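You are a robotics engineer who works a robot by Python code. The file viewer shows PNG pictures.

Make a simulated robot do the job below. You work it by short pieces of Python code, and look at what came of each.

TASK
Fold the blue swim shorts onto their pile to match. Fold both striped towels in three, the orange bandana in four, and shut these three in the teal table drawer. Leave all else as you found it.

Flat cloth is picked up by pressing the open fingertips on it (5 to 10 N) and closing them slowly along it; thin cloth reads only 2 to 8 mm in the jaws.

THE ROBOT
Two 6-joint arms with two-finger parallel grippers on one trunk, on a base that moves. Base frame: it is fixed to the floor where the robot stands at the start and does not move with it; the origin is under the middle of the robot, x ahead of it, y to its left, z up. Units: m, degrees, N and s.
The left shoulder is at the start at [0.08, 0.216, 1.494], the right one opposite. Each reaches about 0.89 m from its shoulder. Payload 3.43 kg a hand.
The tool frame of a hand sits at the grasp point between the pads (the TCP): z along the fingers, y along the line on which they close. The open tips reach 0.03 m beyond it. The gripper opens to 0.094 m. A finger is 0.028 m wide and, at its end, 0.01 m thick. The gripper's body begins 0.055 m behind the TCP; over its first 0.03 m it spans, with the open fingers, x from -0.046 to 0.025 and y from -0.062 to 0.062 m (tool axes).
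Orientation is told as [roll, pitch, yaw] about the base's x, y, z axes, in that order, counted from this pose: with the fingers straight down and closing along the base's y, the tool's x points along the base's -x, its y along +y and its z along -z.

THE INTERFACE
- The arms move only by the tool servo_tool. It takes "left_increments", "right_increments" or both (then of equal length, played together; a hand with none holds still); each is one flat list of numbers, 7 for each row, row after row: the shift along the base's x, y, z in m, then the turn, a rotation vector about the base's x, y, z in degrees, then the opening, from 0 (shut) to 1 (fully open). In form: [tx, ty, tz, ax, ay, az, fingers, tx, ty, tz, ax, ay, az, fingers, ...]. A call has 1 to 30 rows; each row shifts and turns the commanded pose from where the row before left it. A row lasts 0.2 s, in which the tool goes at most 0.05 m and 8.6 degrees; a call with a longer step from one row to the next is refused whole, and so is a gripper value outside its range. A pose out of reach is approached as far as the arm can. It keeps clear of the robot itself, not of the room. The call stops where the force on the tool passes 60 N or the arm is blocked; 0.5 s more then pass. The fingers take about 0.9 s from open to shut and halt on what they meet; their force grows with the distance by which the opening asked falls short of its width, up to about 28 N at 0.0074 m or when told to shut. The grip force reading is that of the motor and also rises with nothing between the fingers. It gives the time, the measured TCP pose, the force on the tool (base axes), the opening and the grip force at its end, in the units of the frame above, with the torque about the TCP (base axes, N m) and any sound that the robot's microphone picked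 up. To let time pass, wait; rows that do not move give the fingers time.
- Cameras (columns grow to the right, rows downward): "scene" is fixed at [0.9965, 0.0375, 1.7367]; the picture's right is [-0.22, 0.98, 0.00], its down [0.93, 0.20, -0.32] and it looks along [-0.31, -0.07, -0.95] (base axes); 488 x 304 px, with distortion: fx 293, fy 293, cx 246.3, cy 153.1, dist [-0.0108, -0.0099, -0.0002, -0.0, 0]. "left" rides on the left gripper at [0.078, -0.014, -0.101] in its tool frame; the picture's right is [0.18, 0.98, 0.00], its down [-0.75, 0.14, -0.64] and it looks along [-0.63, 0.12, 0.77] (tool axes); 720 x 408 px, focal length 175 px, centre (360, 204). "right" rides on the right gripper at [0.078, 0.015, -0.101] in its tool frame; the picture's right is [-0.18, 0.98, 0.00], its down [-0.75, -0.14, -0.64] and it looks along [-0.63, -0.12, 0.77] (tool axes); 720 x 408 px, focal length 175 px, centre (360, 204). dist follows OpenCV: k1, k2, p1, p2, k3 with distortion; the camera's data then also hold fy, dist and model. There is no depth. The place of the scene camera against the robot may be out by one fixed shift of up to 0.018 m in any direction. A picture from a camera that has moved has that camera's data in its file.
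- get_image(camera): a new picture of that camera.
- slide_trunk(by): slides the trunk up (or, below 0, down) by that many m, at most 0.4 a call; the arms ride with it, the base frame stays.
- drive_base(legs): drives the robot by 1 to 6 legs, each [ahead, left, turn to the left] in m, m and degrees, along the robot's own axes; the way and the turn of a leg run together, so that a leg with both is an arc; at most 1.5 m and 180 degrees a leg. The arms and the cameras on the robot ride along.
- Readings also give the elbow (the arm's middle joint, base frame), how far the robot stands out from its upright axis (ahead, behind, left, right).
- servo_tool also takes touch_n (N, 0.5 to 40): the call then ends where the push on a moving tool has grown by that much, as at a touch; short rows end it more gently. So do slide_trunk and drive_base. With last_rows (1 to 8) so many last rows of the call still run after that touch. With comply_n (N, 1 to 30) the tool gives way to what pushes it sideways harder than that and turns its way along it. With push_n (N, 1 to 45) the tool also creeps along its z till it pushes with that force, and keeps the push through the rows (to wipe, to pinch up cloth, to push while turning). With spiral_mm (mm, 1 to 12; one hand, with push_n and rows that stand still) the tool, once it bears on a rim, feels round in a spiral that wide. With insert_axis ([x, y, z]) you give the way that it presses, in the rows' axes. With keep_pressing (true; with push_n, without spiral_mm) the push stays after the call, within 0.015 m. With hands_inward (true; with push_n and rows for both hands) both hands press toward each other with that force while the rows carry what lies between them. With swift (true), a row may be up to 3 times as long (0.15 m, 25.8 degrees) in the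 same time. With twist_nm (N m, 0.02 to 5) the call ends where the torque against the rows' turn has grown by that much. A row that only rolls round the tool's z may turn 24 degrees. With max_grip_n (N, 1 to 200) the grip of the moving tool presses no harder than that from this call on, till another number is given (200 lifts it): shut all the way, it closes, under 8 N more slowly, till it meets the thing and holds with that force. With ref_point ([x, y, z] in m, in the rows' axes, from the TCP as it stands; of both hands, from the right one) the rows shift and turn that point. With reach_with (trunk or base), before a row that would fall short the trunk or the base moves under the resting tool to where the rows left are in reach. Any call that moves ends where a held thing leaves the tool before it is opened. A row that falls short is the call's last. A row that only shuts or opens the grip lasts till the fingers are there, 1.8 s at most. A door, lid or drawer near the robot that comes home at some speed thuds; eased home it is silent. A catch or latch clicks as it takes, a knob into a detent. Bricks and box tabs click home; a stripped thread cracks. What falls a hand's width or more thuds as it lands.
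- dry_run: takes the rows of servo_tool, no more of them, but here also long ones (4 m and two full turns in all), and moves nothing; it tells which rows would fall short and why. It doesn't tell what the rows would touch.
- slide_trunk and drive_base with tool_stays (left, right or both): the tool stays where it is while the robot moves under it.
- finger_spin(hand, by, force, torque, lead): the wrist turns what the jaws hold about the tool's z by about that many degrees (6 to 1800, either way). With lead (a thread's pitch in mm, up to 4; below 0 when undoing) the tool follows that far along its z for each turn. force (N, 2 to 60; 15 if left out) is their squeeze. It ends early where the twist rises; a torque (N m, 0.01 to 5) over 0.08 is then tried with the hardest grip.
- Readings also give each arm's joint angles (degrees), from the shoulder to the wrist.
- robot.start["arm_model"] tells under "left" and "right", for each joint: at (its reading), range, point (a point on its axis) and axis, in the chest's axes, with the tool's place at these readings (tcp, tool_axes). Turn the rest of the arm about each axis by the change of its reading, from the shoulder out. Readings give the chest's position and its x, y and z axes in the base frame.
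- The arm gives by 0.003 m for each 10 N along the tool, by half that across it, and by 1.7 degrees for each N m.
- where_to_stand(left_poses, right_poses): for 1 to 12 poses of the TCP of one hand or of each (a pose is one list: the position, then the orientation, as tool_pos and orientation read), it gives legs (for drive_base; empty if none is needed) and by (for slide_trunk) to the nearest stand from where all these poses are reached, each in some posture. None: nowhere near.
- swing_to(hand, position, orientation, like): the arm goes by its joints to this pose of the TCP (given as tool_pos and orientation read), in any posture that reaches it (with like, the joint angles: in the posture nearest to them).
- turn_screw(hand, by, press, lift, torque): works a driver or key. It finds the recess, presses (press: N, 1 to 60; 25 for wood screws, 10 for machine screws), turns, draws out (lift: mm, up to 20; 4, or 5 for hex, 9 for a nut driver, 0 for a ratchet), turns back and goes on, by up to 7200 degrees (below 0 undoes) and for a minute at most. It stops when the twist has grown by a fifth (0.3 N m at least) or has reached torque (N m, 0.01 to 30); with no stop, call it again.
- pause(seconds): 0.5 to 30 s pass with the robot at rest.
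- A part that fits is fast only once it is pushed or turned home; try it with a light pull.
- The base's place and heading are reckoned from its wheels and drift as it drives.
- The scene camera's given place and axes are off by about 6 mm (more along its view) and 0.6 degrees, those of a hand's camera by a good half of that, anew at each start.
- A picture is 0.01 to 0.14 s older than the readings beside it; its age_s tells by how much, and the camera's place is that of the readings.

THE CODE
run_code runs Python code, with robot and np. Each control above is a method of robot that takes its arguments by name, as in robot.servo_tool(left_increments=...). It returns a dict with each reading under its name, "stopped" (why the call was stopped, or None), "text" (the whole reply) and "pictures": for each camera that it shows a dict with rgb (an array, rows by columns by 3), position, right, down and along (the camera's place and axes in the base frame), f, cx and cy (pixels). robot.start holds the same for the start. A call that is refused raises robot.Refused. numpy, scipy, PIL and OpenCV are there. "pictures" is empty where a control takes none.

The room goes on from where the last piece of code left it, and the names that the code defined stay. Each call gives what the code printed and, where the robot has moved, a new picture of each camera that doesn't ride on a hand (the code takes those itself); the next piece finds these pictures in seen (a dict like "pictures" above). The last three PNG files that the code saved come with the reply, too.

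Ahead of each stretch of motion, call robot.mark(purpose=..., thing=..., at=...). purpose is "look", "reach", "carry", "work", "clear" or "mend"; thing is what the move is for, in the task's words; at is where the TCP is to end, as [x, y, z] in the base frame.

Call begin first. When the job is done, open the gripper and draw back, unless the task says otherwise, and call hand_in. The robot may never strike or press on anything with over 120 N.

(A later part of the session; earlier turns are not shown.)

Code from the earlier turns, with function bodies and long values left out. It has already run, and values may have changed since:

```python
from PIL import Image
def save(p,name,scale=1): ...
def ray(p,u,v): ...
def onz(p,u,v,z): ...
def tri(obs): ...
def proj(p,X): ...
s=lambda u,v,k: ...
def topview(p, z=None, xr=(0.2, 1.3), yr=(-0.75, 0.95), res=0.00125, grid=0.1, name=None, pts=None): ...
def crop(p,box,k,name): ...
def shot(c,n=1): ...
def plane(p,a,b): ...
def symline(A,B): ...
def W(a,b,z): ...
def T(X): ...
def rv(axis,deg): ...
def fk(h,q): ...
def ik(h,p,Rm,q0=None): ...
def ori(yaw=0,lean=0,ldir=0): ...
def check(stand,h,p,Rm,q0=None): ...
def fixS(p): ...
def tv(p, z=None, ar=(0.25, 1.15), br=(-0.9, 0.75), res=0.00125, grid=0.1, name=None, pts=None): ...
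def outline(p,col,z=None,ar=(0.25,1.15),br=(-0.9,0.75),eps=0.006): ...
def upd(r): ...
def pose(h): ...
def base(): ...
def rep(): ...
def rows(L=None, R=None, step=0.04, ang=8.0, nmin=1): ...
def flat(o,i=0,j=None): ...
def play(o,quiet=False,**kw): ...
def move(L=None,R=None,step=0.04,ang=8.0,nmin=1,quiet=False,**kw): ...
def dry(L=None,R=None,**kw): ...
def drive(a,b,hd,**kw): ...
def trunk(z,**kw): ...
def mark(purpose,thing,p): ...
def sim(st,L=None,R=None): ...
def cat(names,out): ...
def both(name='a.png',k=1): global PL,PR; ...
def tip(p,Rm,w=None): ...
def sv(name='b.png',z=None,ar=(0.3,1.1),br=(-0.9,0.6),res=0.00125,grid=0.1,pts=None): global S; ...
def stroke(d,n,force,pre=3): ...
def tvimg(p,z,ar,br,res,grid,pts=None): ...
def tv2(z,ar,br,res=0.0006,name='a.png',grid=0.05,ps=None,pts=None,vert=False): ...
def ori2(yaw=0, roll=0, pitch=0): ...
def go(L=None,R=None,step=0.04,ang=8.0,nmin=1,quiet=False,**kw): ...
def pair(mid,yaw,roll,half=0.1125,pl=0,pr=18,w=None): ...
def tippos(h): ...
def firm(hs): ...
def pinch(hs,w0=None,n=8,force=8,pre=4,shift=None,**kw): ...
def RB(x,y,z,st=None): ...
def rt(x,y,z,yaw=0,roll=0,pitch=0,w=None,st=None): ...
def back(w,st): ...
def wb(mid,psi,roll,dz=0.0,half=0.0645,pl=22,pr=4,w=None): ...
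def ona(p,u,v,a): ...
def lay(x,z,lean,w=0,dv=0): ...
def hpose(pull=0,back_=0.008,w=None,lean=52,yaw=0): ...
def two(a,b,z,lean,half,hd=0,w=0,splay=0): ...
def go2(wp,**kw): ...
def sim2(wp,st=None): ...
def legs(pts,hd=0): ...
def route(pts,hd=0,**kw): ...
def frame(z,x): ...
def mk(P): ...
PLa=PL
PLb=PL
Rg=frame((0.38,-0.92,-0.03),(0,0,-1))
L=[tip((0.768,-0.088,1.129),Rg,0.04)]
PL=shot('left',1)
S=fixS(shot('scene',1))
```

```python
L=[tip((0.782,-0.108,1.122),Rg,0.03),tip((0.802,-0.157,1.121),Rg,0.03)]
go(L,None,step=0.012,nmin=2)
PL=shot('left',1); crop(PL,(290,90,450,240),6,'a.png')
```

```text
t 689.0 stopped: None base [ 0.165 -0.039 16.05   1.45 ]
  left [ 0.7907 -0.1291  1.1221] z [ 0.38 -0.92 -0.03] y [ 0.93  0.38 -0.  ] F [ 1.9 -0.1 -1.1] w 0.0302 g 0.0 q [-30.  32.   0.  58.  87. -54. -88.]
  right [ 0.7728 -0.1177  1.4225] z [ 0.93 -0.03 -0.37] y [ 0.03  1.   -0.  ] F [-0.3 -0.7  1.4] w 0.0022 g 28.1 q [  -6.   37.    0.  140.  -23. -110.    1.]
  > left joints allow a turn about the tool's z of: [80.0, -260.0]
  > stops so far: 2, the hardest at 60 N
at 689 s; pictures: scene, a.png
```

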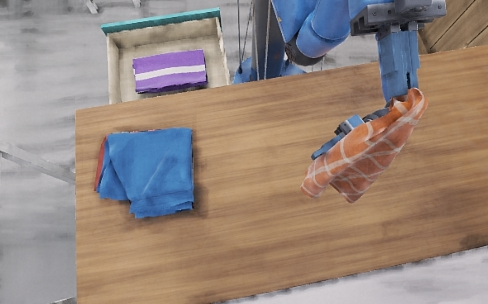

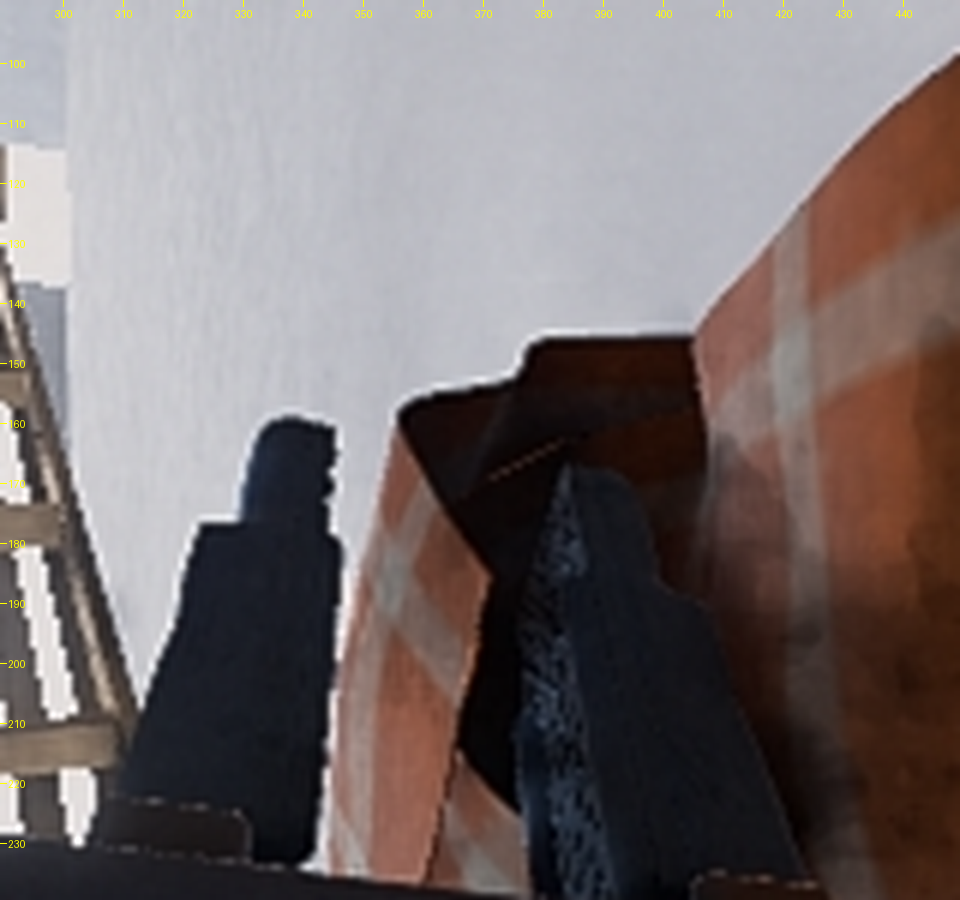

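```python
play({'left':[[0,0,0,0,0,0,0]]})
def lo(yaw,lean,az): # yawed downward hand, then leaned so the fingers point toward azimuth az
    return rv([np.sin(np.radians(az)),-np.cos(np.radians(az)),0],lean)@ori2(yaw,0,0)
print(lo(0,68,0).round(2),pose('right')[1].round(2))
R=[tip((0.82,-0.135,1.35),lo(-45,56,2),0),tip((0.83,-0.145,1.28),lo(-95,44,5),0),tip((0.83,-0.15,1.22),lo(-135,34,8),0)]
L=[tip((0.745,-0.10,1.125),frame((0.55,-0.8,-0.25),(-0.15,0.2,-1)),0),tip((0.675,-0.02,1.165),frame((0.66,-0.5,-0.56),(-0.45,0.55,-0.7)),0),tip((0.638,0.042,1.22),frame((0.68,-0.15,-0.7),(-0.55,0.7,-0.35)),0)]
sim(base(),L,R)
print(robot.dry_run(**flat(rows(L,R,0.025)))['text'])
PL=shot('left',1); crop(PL,(290,90,450,240),4,'a.png')
```

```text
t 690.1 stopped: None base [ 0.165 -0.039 16.05   1.45 ]
  left [ 0.7905 -0.129   1.1221] z [ 0.38 -0.93 -0.03] y [ 0.93  0.38 -0.  ] F [ 2.  -0.1 -1.2] w 0.0022 g 28.4 q [-30.  32.   0.  58.  87. -54. -88.]
  right [ 0.7729 -0.1179  1.4225] z [ 0.93 -0.03 -0.37] y [ 0.03  1.   -0.  ] F [-0.3 -0.9  1.4] w 0.0022 g 28.2 q [  -6.   37.    0.  140.  -23. -110.    1.]
  > left joints allow a turn about the tool's z of: [80.0, -260.0]
  > stops so far: 2, the hardest at 60 N
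[[-0.37  0.    0.93]
 [ 0.    1.    0.  ]
 [-0.93  0.   -0.37]] [[-0.37  0.03  0.93]
 [ 0.01  1.   -0.03]
 [-0.93 -0.   -0.37]]
left [ 0.729 -0.076  1.132] [-29.  16.   0.  94.  54. -54. -51.] err 0.0 elbow [0.31 0.16 1.11]
left [ 0.655 -0.005  1.182] [-31.  10.   0. 125.  18. -81. -25.] err 0.0 elbow [0.28 0.16 1.1 ]
left [0.617 0.047 1.241] [ -37.   18.    0.  137.   -6. -110.  -34.] err 0.0 elbow [0.32 0.14 1.12]
right [ 0.795 -0.136  1.367] [   2.   35.    0.  134.  -11. -114.   49.] err 0.0 elbow [ 0.53 -0.16  1.18]
right [ 0.809 -0.147  1.302] [   6.   32.    0.  127.   -4. -115.  102.] err 0.0016 elbow [ 0.52 -0.18  1.16]
right [ 0.813 -0.152  1.245] [   8.   30.    0.  121.    0. -115.  143.] err 0.005 elbow [ 0.51 -0.19  1.15]
right hand would fall short: row 12, 15, 18 (row 12: joint 5 at its end (1 is at the shoulder); short by 0.008 m and 8.0 degrees; the last pose is in reach with the trunk moved by 0.05 m; with reach_with the robot looks for a place from which the rows are in reach)
at 690 s; pictures: scene, a.png
```

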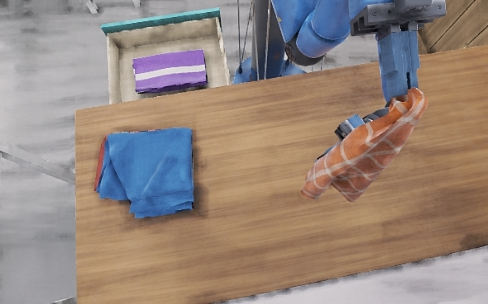

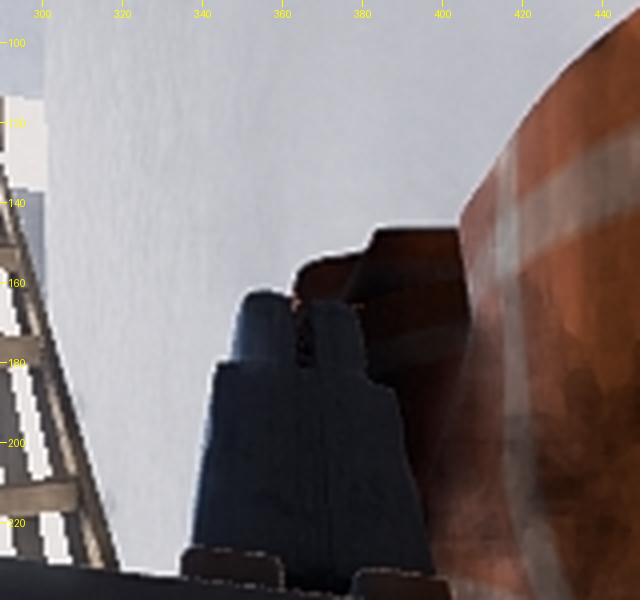

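```python
mark('work','orange bandana',(0.62,0.045,1.2))
R=[tip((0.825,-0.135,1.345),lo(-45,62,2),0),tip((0.835,-0.145,1.265),lo(-95,50,5),0),tip((0.835,-0.15,1.18),lo(-135,36,8),0)]
L=[tip((0.745,-0.10,1.12),frame((0.55,-0.8,-0.25),(-0.15,0.2,-1)),0),tip((0.68,-0.02,1.145),frame((0.66,-0.5,-0.56),(-0.45,0.55,-0.7)),0),tip((0.643,0.042,1.18),frame((0.66,-0.1,-0.74),(-0.55,0.72,-0.35)),0)]
go(L,R,step=0.025)
both('h.png',1.5); S=fixS(shot('scene',2)); crop(S,(270,70,488,240),5,'c.png')
```

```text
t 694.5 stopped: None base [ 0.165 -0.039 16.05   1.45 ]
  left [0.6234 0.0445 1.2018] z [ 0.66 -0.1  -0.74] y [0.59 0.67 0.44] F [1.3 0.5 1.3] w 0.0022 g 27.6 q [ -39.   14.    0.  133.  -10. -106.  -34.]
  right [ 0.8178 -0.1523  1.2045] z [ 0.58  0.09 -0.81] y [ 0.6  -0.72  0.35] F [-0.8  0.3  4.4] w 0.0022 g 27.9 q [   8.   24.    0.  120.    0. -109.  143.]
  > left joints allow a turn about the tool's z of: [130.0, -200.0]
  > right joints allow a turn about the tool's z of: [30.0, -310.0]
  > stops so far: 2, the hardest at 60 N
at 696 s; pictures: scene, h.png, c.png
```

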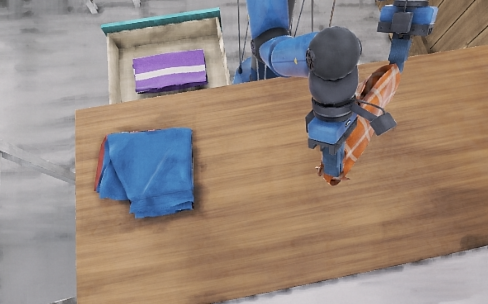

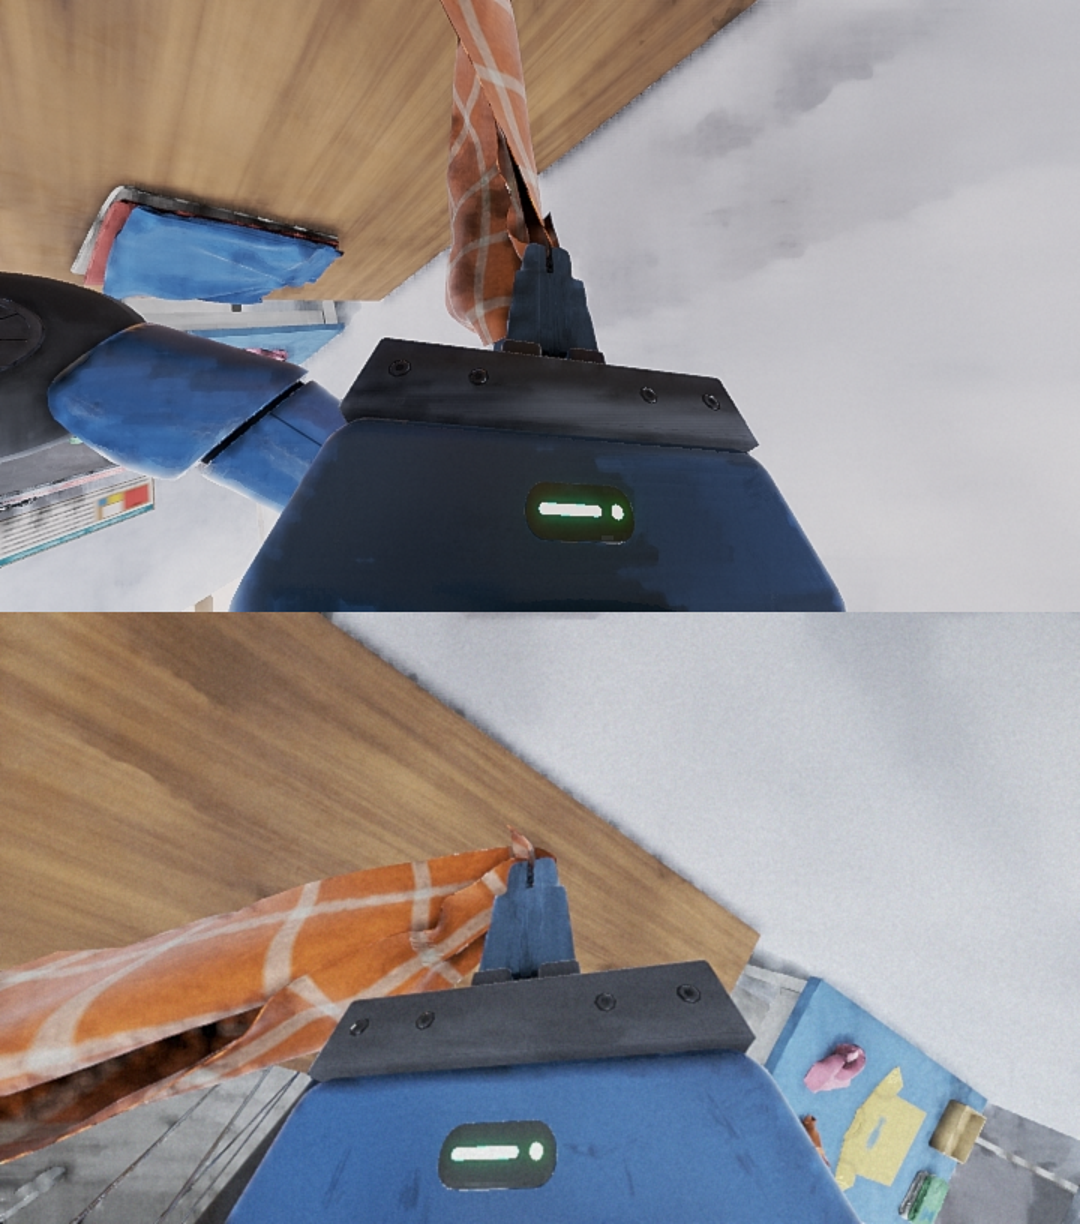

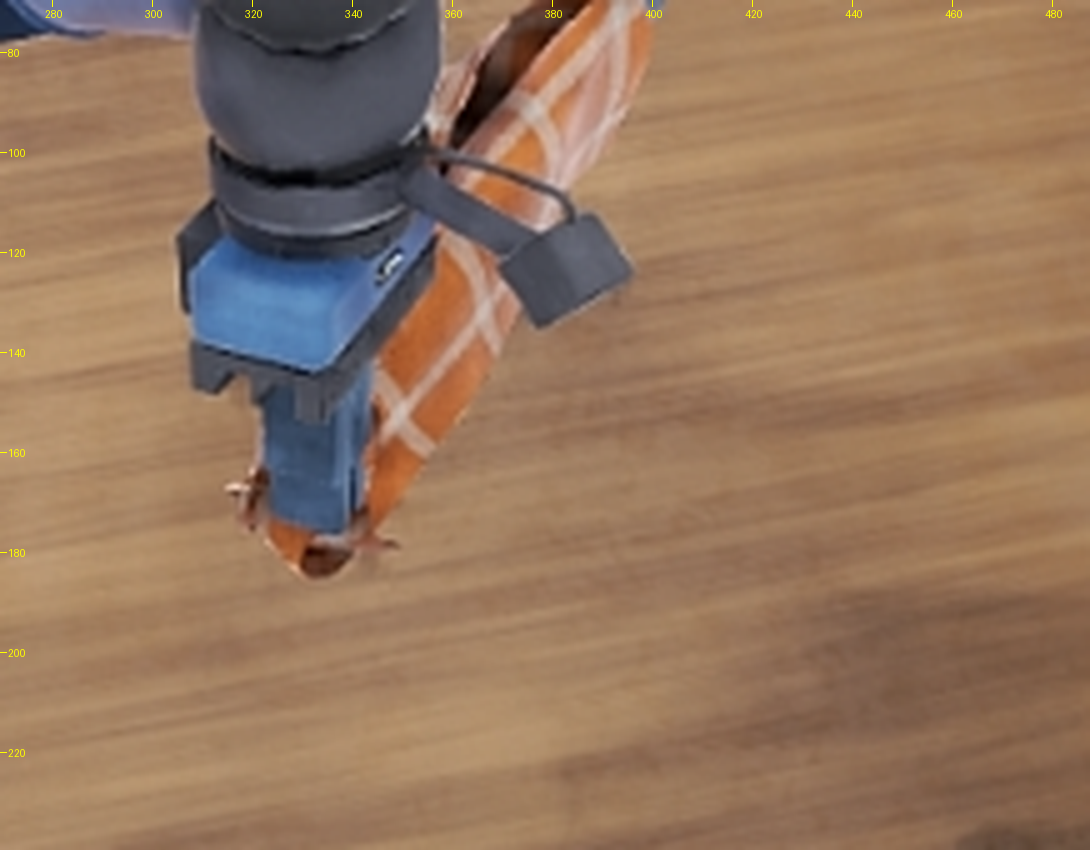

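```python
PL=shot('left',2);PR=shot('right',2);S=fixS(shot('scene',2))
crop(PL,(270,0,410,240),5,'a.png'); crop(PR,(0,130,400,380),3,'b.png'); crop(S,(330,20,440,130),9,'c.png')
```

```text
at 696 s; pictures: a.png, b.png, c.png
```

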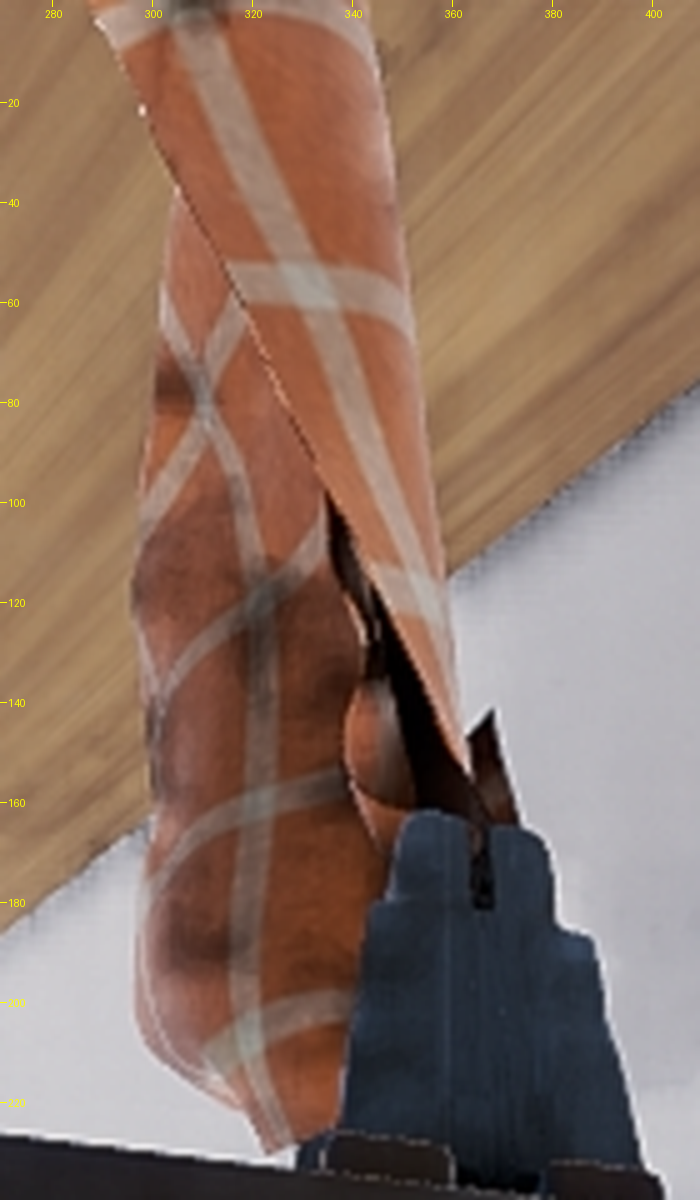

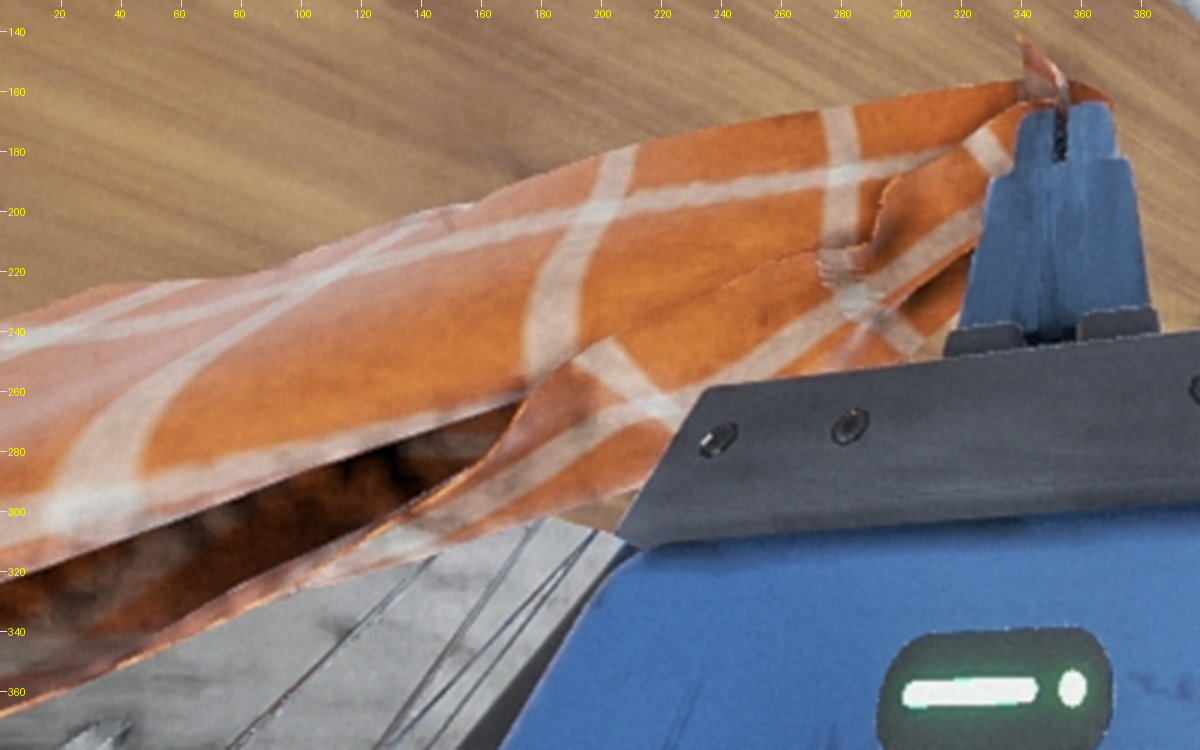

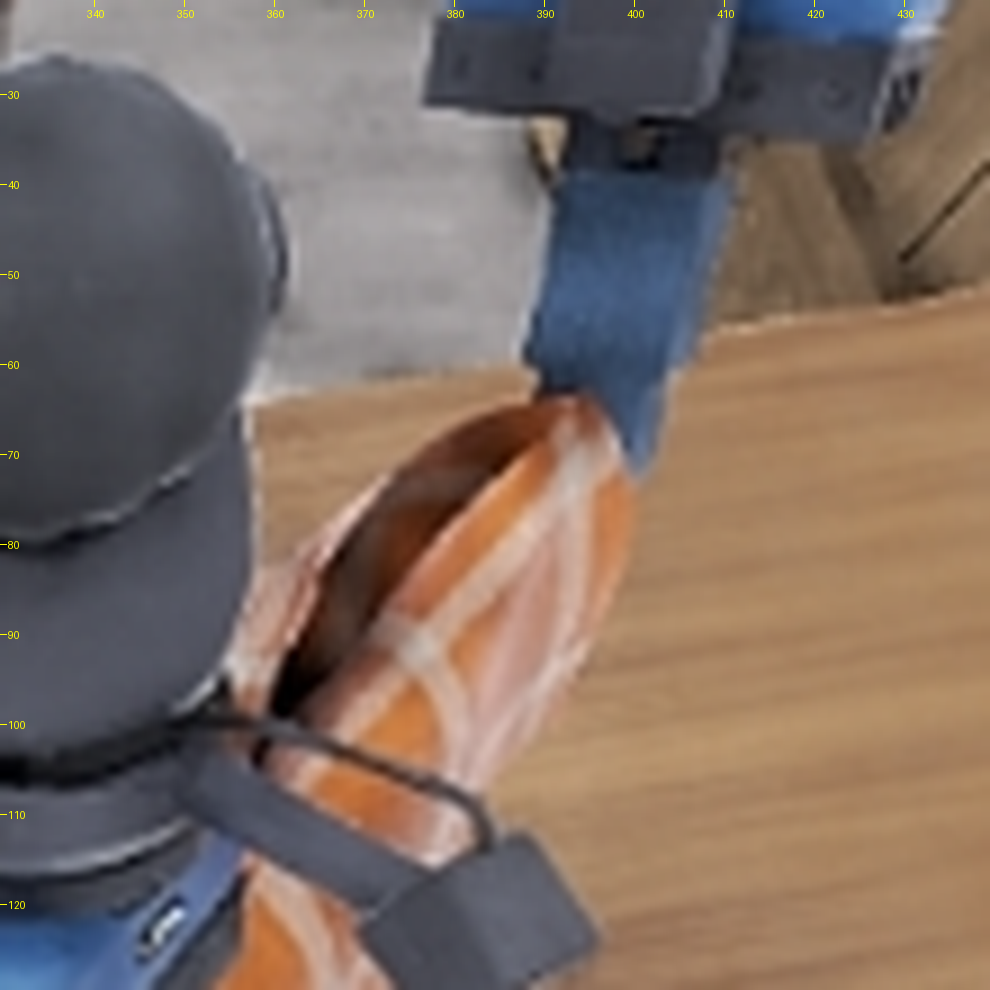

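```python
import inspect
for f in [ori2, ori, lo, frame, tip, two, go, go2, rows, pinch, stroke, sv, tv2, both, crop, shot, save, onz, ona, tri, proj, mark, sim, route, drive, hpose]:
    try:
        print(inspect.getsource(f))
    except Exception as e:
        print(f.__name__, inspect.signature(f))
S=shot('scene',3)
both('now',1)
print(rep())
```

```text
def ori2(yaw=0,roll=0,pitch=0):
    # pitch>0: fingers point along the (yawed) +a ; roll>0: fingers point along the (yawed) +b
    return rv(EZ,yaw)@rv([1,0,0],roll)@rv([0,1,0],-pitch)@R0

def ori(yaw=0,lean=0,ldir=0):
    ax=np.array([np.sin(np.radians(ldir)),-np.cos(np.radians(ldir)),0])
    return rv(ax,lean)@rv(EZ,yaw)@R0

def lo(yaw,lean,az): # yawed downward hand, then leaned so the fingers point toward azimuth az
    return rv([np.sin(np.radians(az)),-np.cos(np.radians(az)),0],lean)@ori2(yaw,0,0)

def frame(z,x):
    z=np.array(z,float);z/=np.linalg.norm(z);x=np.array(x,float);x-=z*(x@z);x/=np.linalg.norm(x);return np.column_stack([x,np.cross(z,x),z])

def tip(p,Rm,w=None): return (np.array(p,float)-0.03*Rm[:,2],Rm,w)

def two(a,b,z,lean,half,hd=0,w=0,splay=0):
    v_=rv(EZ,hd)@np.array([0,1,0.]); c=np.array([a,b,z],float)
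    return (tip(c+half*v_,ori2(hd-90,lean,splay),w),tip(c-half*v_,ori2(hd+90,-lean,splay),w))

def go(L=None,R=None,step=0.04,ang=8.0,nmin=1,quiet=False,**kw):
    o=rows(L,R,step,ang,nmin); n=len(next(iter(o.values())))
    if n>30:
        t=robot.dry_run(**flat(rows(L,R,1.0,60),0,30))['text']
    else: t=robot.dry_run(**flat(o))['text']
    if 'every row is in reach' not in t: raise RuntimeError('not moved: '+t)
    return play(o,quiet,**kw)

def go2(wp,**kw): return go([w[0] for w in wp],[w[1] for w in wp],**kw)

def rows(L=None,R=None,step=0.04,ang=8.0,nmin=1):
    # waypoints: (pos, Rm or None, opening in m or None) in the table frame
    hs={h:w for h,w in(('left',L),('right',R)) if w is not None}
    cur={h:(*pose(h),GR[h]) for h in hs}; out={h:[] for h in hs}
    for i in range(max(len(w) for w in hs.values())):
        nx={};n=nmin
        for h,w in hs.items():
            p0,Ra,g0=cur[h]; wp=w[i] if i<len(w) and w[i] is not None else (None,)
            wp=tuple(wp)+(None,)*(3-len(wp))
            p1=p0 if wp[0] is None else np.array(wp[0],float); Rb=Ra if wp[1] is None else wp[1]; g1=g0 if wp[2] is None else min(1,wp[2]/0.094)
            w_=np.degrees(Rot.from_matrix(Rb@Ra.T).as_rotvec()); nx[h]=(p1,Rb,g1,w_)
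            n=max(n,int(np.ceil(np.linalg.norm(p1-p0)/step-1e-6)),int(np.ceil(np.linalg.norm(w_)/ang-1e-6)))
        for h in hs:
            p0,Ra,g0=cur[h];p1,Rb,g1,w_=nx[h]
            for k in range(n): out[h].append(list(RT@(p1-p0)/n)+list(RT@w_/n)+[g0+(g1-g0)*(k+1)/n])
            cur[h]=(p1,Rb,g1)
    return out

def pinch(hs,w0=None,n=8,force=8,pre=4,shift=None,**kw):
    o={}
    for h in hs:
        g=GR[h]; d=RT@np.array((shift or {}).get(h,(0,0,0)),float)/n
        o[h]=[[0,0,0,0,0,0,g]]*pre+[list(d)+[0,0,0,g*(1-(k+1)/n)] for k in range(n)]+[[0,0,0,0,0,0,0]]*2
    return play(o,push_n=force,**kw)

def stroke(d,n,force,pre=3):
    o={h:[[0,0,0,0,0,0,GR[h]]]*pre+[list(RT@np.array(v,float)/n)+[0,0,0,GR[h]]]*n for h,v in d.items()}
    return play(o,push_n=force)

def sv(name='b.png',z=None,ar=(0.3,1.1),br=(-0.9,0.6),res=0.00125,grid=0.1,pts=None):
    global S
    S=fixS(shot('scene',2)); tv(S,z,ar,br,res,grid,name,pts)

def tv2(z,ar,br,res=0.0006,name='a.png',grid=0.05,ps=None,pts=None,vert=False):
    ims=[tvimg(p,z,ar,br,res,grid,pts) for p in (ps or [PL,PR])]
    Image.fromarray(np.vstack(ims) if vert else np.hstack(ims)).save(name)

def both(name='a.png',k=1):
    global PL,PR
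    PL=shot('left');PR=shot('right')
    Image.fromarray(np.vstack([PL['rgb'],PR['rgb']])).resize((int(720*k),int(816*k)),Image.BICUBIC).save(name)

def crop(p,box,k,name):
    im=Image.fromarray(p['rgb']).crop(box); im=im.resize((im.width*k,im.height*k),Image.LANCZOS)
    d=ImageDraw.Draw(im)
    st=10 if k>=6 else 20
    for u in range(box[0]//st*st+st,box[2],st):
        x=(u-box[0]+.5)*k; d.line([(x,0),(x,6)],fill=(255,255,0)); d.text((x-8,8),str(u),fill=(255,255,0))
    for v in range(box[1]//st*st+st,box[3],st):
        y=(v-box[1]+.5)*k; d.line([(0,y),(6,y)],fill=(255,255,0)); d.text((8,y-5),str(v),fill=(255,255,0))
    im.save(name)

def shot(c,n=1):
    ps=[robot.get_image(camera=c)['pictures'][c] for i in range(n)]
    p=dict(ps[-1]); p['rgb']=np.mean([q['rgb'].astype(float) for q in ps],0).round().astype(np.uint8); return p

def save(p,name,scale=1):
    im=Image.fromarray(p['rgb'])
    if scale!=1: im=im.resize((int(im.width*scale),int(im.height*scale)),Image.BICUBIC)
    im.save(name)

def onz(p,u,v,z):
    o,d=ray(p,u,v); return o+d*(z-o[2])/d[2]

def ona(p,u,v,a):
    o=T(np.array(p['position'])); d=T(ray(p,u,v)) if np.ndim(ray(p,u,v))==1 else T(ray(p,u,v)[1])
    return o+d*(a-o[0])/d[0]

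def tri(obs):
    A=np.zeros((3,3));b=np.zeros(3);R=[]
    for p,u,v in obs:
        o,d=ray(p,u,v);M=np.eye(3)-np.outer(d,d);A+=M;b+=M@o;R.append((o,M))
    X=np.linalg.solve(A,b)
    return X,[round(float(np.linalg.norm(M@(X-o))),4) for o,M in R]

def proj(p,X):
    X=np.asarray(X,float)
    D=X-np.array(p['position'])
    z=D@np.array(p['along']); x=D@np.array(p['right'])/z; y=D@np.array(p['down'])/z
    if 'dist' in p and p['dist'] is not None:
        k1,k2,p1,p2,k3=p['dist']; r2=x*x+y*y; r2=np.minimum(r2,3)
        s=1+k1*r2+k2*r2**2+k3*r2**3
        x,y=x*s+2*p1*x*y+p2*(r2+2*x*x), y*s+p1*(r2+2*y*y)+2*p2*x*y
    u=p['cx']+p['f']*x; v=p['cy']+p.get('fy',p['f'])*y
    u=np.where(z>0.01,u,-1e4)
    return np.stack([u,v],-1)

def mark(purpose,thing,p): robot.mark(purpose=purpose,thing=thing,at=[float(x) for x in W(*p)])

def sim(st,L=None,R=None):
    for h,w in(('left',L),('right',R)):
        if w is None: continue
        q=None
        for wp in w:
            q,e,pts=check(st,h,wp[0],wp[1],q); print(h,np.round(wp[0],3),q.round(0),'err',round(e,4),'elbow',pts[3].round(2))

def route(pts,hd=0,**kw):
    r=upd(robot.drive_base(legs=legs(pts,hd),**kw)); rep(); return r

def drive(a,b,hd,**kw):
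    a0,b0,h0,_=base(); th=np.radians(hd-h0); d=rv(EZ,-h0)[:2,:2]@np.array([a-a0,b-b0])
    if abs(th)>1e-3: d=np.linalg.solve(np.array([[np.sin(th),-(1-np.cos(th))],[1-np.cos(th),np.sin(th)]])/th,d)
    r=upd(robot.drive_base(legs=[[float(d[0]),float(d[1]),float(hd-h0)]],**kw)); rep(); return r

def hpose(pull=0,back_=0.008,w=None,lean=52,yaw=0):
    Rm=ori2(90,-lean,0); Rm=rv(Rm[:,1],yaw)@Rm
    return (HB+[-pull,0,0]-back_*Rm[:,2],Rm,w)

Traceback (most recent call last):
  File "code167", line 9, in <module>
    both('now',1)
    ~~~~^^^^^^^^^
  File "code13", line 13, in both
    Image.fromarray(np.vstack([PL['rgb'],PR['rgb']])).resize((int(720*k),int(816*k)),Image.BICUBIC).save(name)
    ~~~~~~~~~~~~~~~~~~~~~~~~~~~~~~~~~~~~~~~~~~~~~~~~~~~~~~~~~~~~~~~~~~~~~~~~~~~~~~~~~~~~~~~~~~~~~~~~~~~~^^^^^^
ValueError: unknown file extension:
at 696 s; pictures: none, as the robot has not moved
```

```python
S=fixS(shot('scene',3)); save(S,'s.png',3)
both('a.png',1.6)
print(rep())
print(pose('left'),pose('right'))
```

```text
t 694.5 stopped: None base [ 0.165 -0.039 16.05   1.45 ]
  left [0.6234 0.0445 1.2018] z [ 0.66 -0.1  -0.74] y [0.59 0.67 0.44] F [1.3 0.5 1.3] w 0.0022 g 27.6 q [ -39.   14.    0.  133.  -10. -106.  -34.]
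  right [ 0.8178 -0.1523  1.2045] z [ 0.58  0.09 -0.81] y [ 0.6  -0.72  0.35] F [-0.8  0.3  4.4] w 0.0022 g 27.9 q [   8.   24.    0.  120.    0. -109.  143.]
  > left joints allow a turn about the tool's z of: [130.0, -200.0]
  > right joints allow a turn about the tool's z of: [30.0, -310.0]
  > stops so far: 2, the hardest at 60 N
None
(array([0.6234, 0.0445, 1.2018]), array([[-0.4535,  0.5949,  0.6636],
       [ 0.7357,  0.6702, -0.098 ],
       [-0.503 ,  0.4438, -0.7416]])) (array([ 0.8178, -0.1523,  1.2045]), array([[ 0.5586,  0.5958,  0.577 ],
       [ 0.6837, -0.7246,  0.0862],
       [ 0.4695,  0.3464, -0.8122]]))
at 696 s; pictures: s.png, a.png
```

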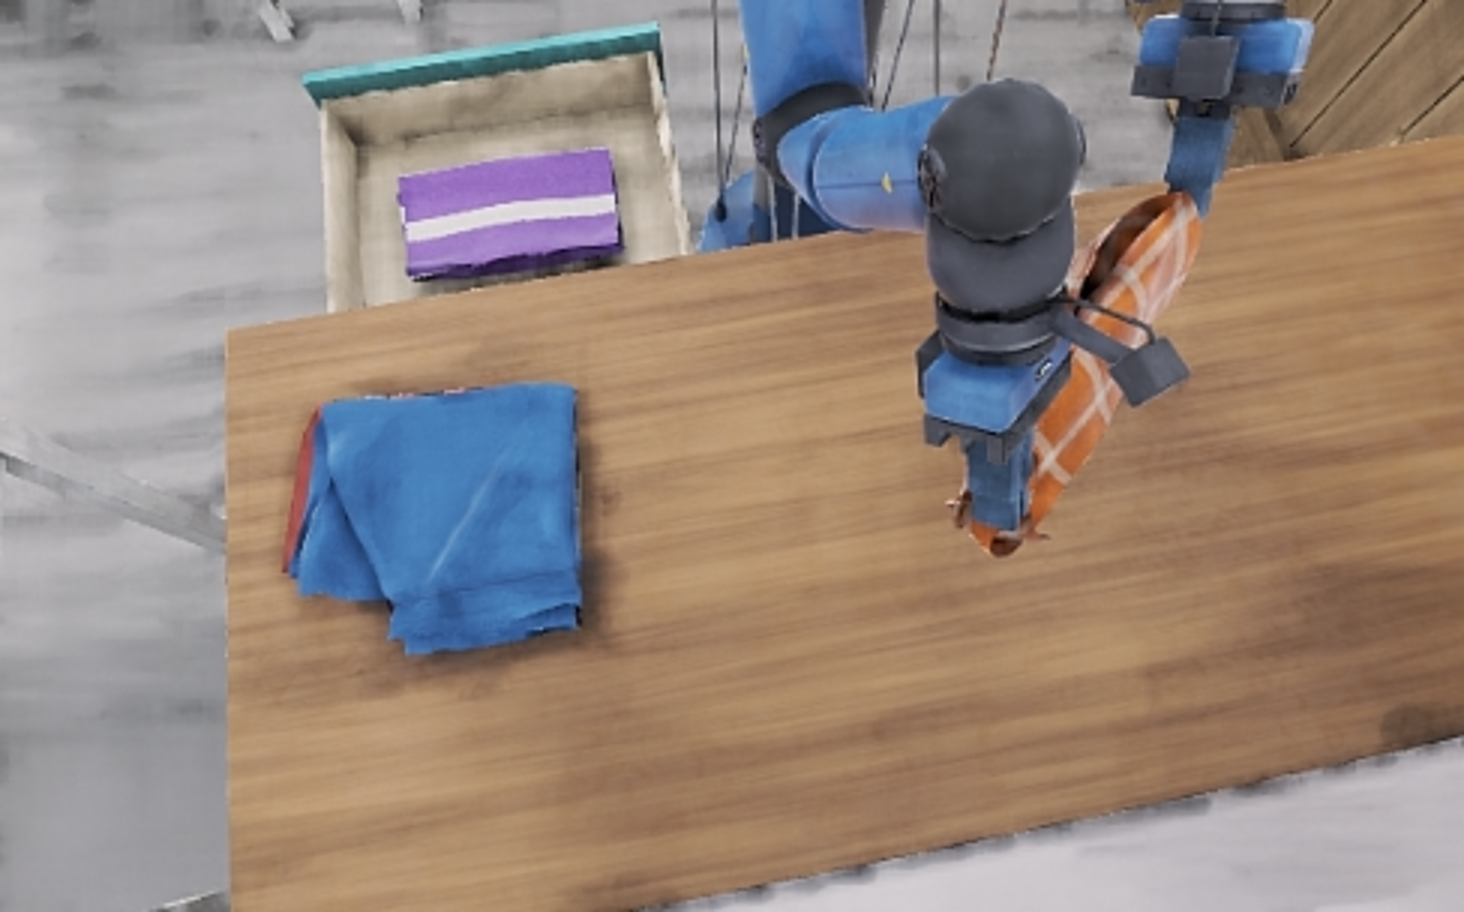

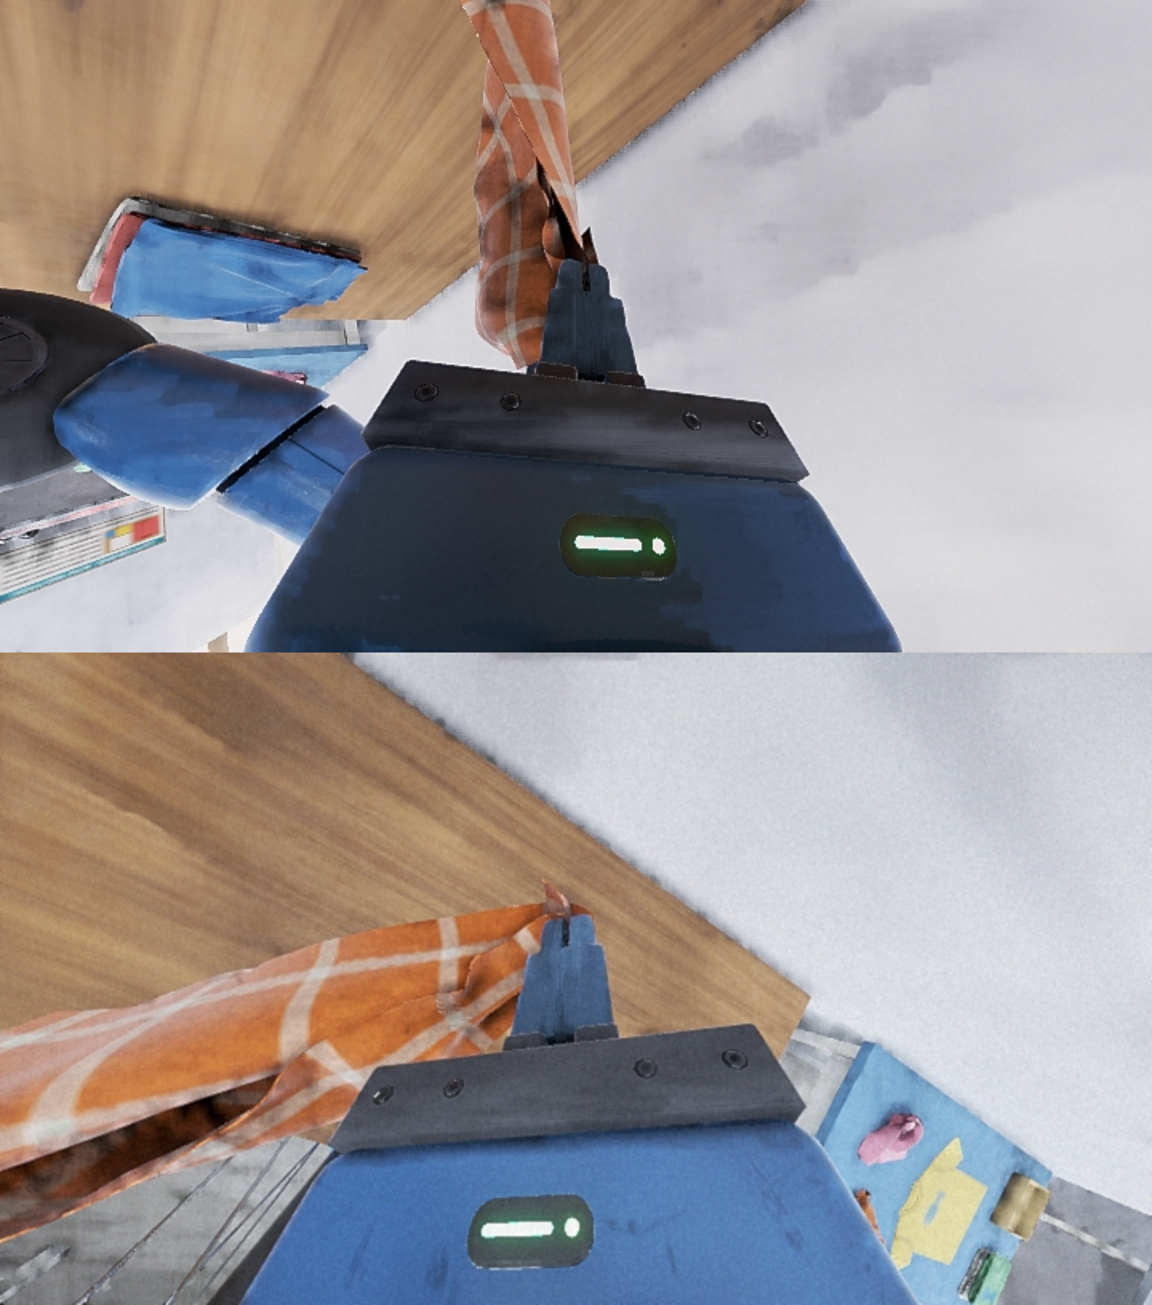

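```python
PL=shot('left',4);PR=shot('right',4)
crop(PL,(260,0,420,250),5,'a.png')
crop(PR,(0,110,400,400),4,'b.png')
crop(S,(300,40,420,200),8,'c.png')
for p in (PL,PR): print(T(np.array(p['position'])),T(np.array(p['right'])),T(np.array(p['down'])),T(np.array(p['along'])))
```

```text
[0.5113 0.1018 1.2318] [0.5026 0.794  0.342 ] [-0.     -0.3955  0.9185] [ 0.8645 -0.4616 -0.1987]
[ 0.8121 -0.1182  1.3275] [ 0.4835 -0.8369  0.2568] [-0.8751 -0.469   0.1191] [ 0.0208 -0.2823 -0.9591]
at 696 s; pictures: a.png, b.png, c.png
```

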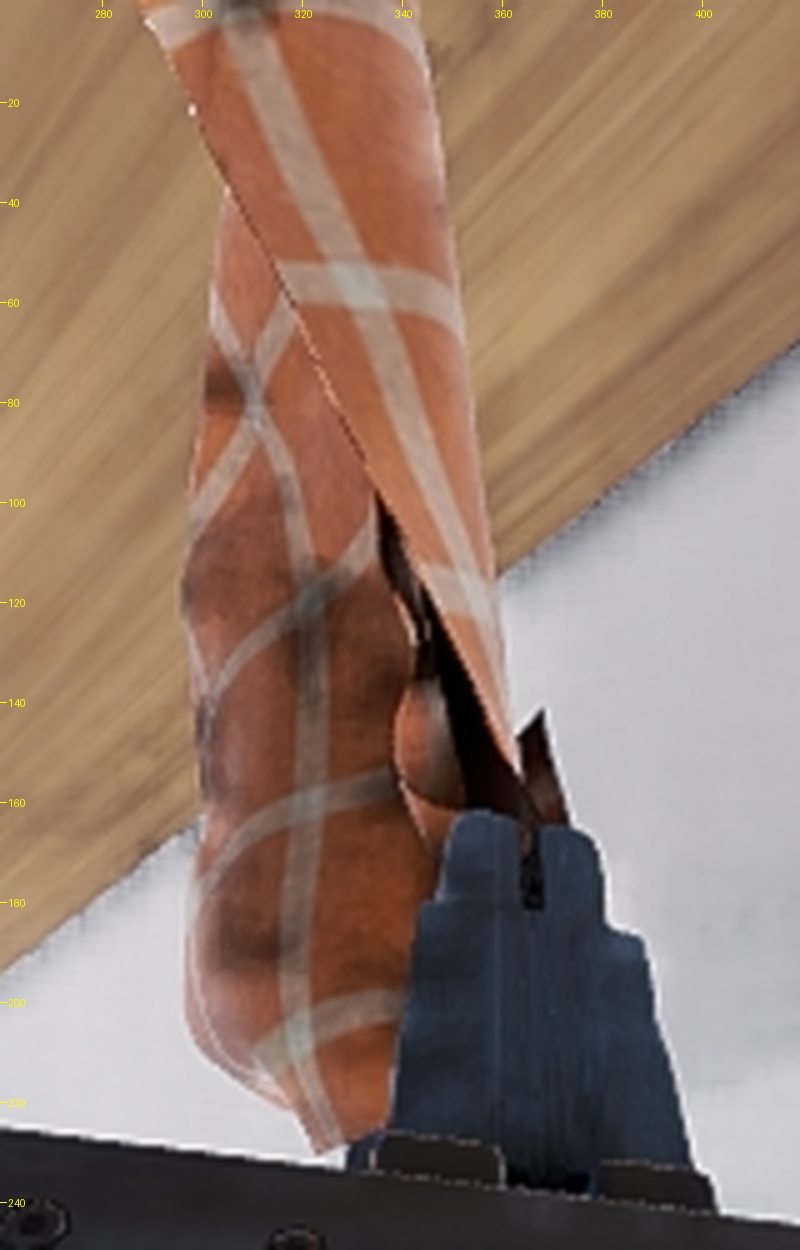

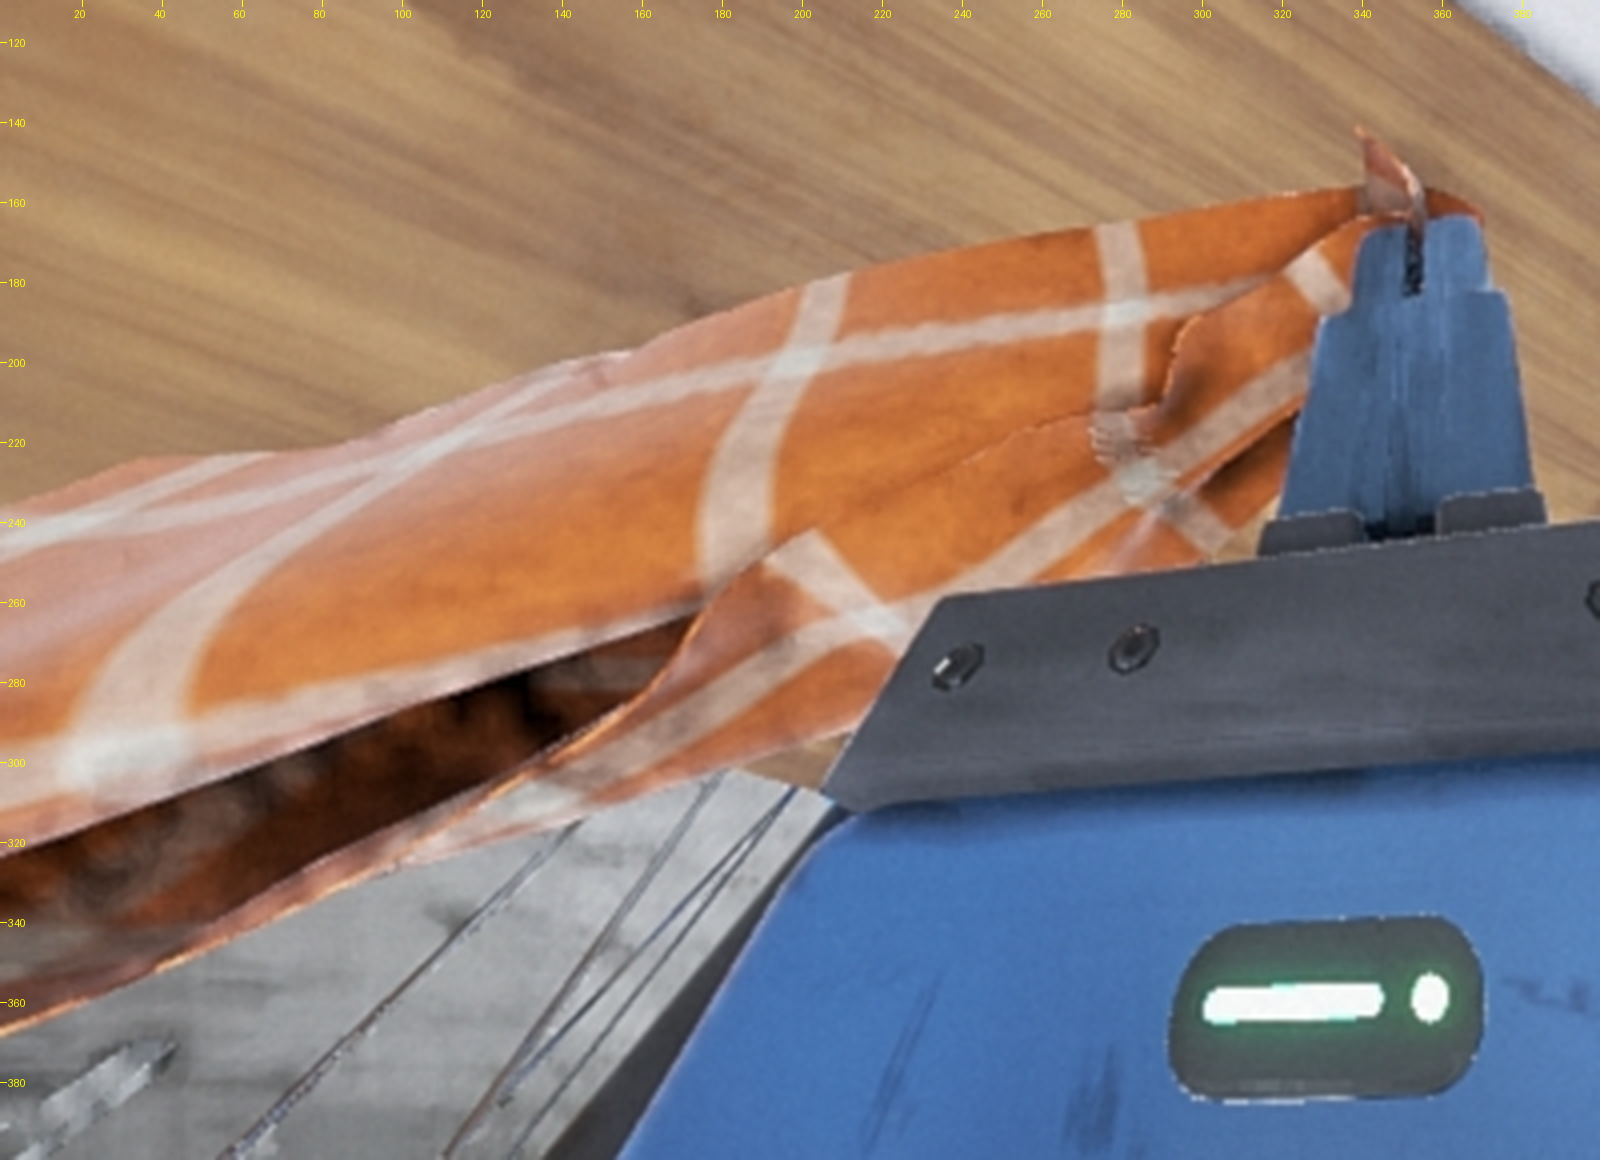

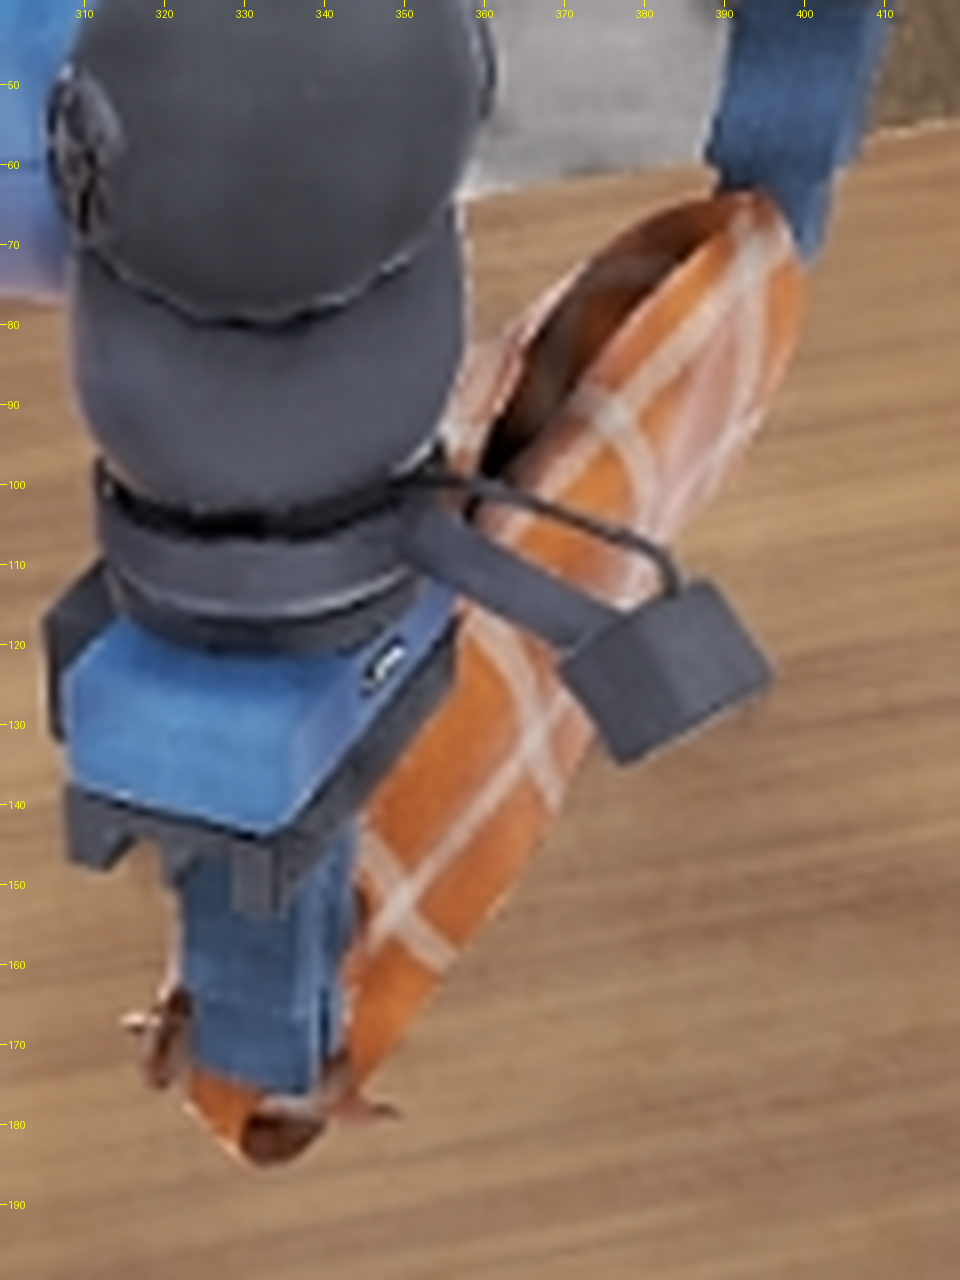

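```python
S=fixS(shot('scene',6))
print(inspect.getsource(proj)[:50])
def ray_(p,u,v):
    r=ray(p,u,v); return r
print(ray(S,300,100))
sp={'X1':(350,153),'X2':(366.5,132),'X3':(376,91),'X4':(393,68),'X5':(381,112),'X6':(393,91),'e1':(356,160),'e2':(369,141)}
rp={'Y1':(280,187),'Y2':(200,200),'Y3':(105,225),'Y4':(30,300),'Y5':(285,230),'Y6':(215,268),'Y7':(135,310),'f1':(280,166),'f2':(206,178),'f3':(140,203)}
for k,(u,v) in sp.items():
    for k2,(u2,v2) in rp.items():
        X,e=tri([(S,u,v),(PR,u2,v2)])
        X=T(X)
        if max(e)<0.006 and 1.0<X[2]<1.3: print(k,k2,X.round(3),e)
for h in ('left','right'):
    print(h,tippos(h),proj(S,W(*tippos(h))),proj(PL,W(*tippos(h))),proj(PR,W(*tippos(h))))
crop(S,(330,50,420,130),14,'c.png')
im=Image.fromarray(PL['rgb']).crop((280,60,400,240)).rotate(180).resize((840,1260),Image.LANCZOS)
from PIL import ImageEnhance
a_=np.array(im).astype(float)/255; Image.fromarray((a_**0.55*255).astype(np.uint8)).save('a.png')
```

```text
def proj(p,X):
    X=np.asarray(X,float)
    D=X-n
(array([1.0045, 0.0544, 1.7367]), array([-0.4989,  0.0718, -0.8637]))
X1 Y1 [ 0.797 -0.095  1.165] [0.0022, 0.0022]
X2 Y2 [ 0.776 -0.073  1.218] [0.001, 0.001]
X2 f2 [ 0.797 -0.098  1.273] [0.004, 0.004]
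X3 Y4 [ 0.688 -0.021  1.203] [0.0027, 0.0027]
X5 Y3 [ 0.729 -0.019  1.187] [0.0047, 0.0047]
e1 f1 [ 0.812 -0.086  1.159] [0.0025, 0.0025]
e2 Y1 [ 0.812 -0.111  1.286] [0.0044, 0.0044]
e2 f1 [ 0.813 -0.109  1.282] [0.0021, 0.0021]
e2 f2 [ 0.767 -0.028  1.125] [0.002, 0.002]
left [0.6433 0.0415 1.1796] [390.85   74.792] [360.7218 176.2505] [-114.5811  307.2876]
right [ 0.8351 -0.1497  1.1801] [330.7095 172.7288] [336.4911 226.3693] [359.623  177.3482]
at 696 s; pictures: c.png, a.png
```

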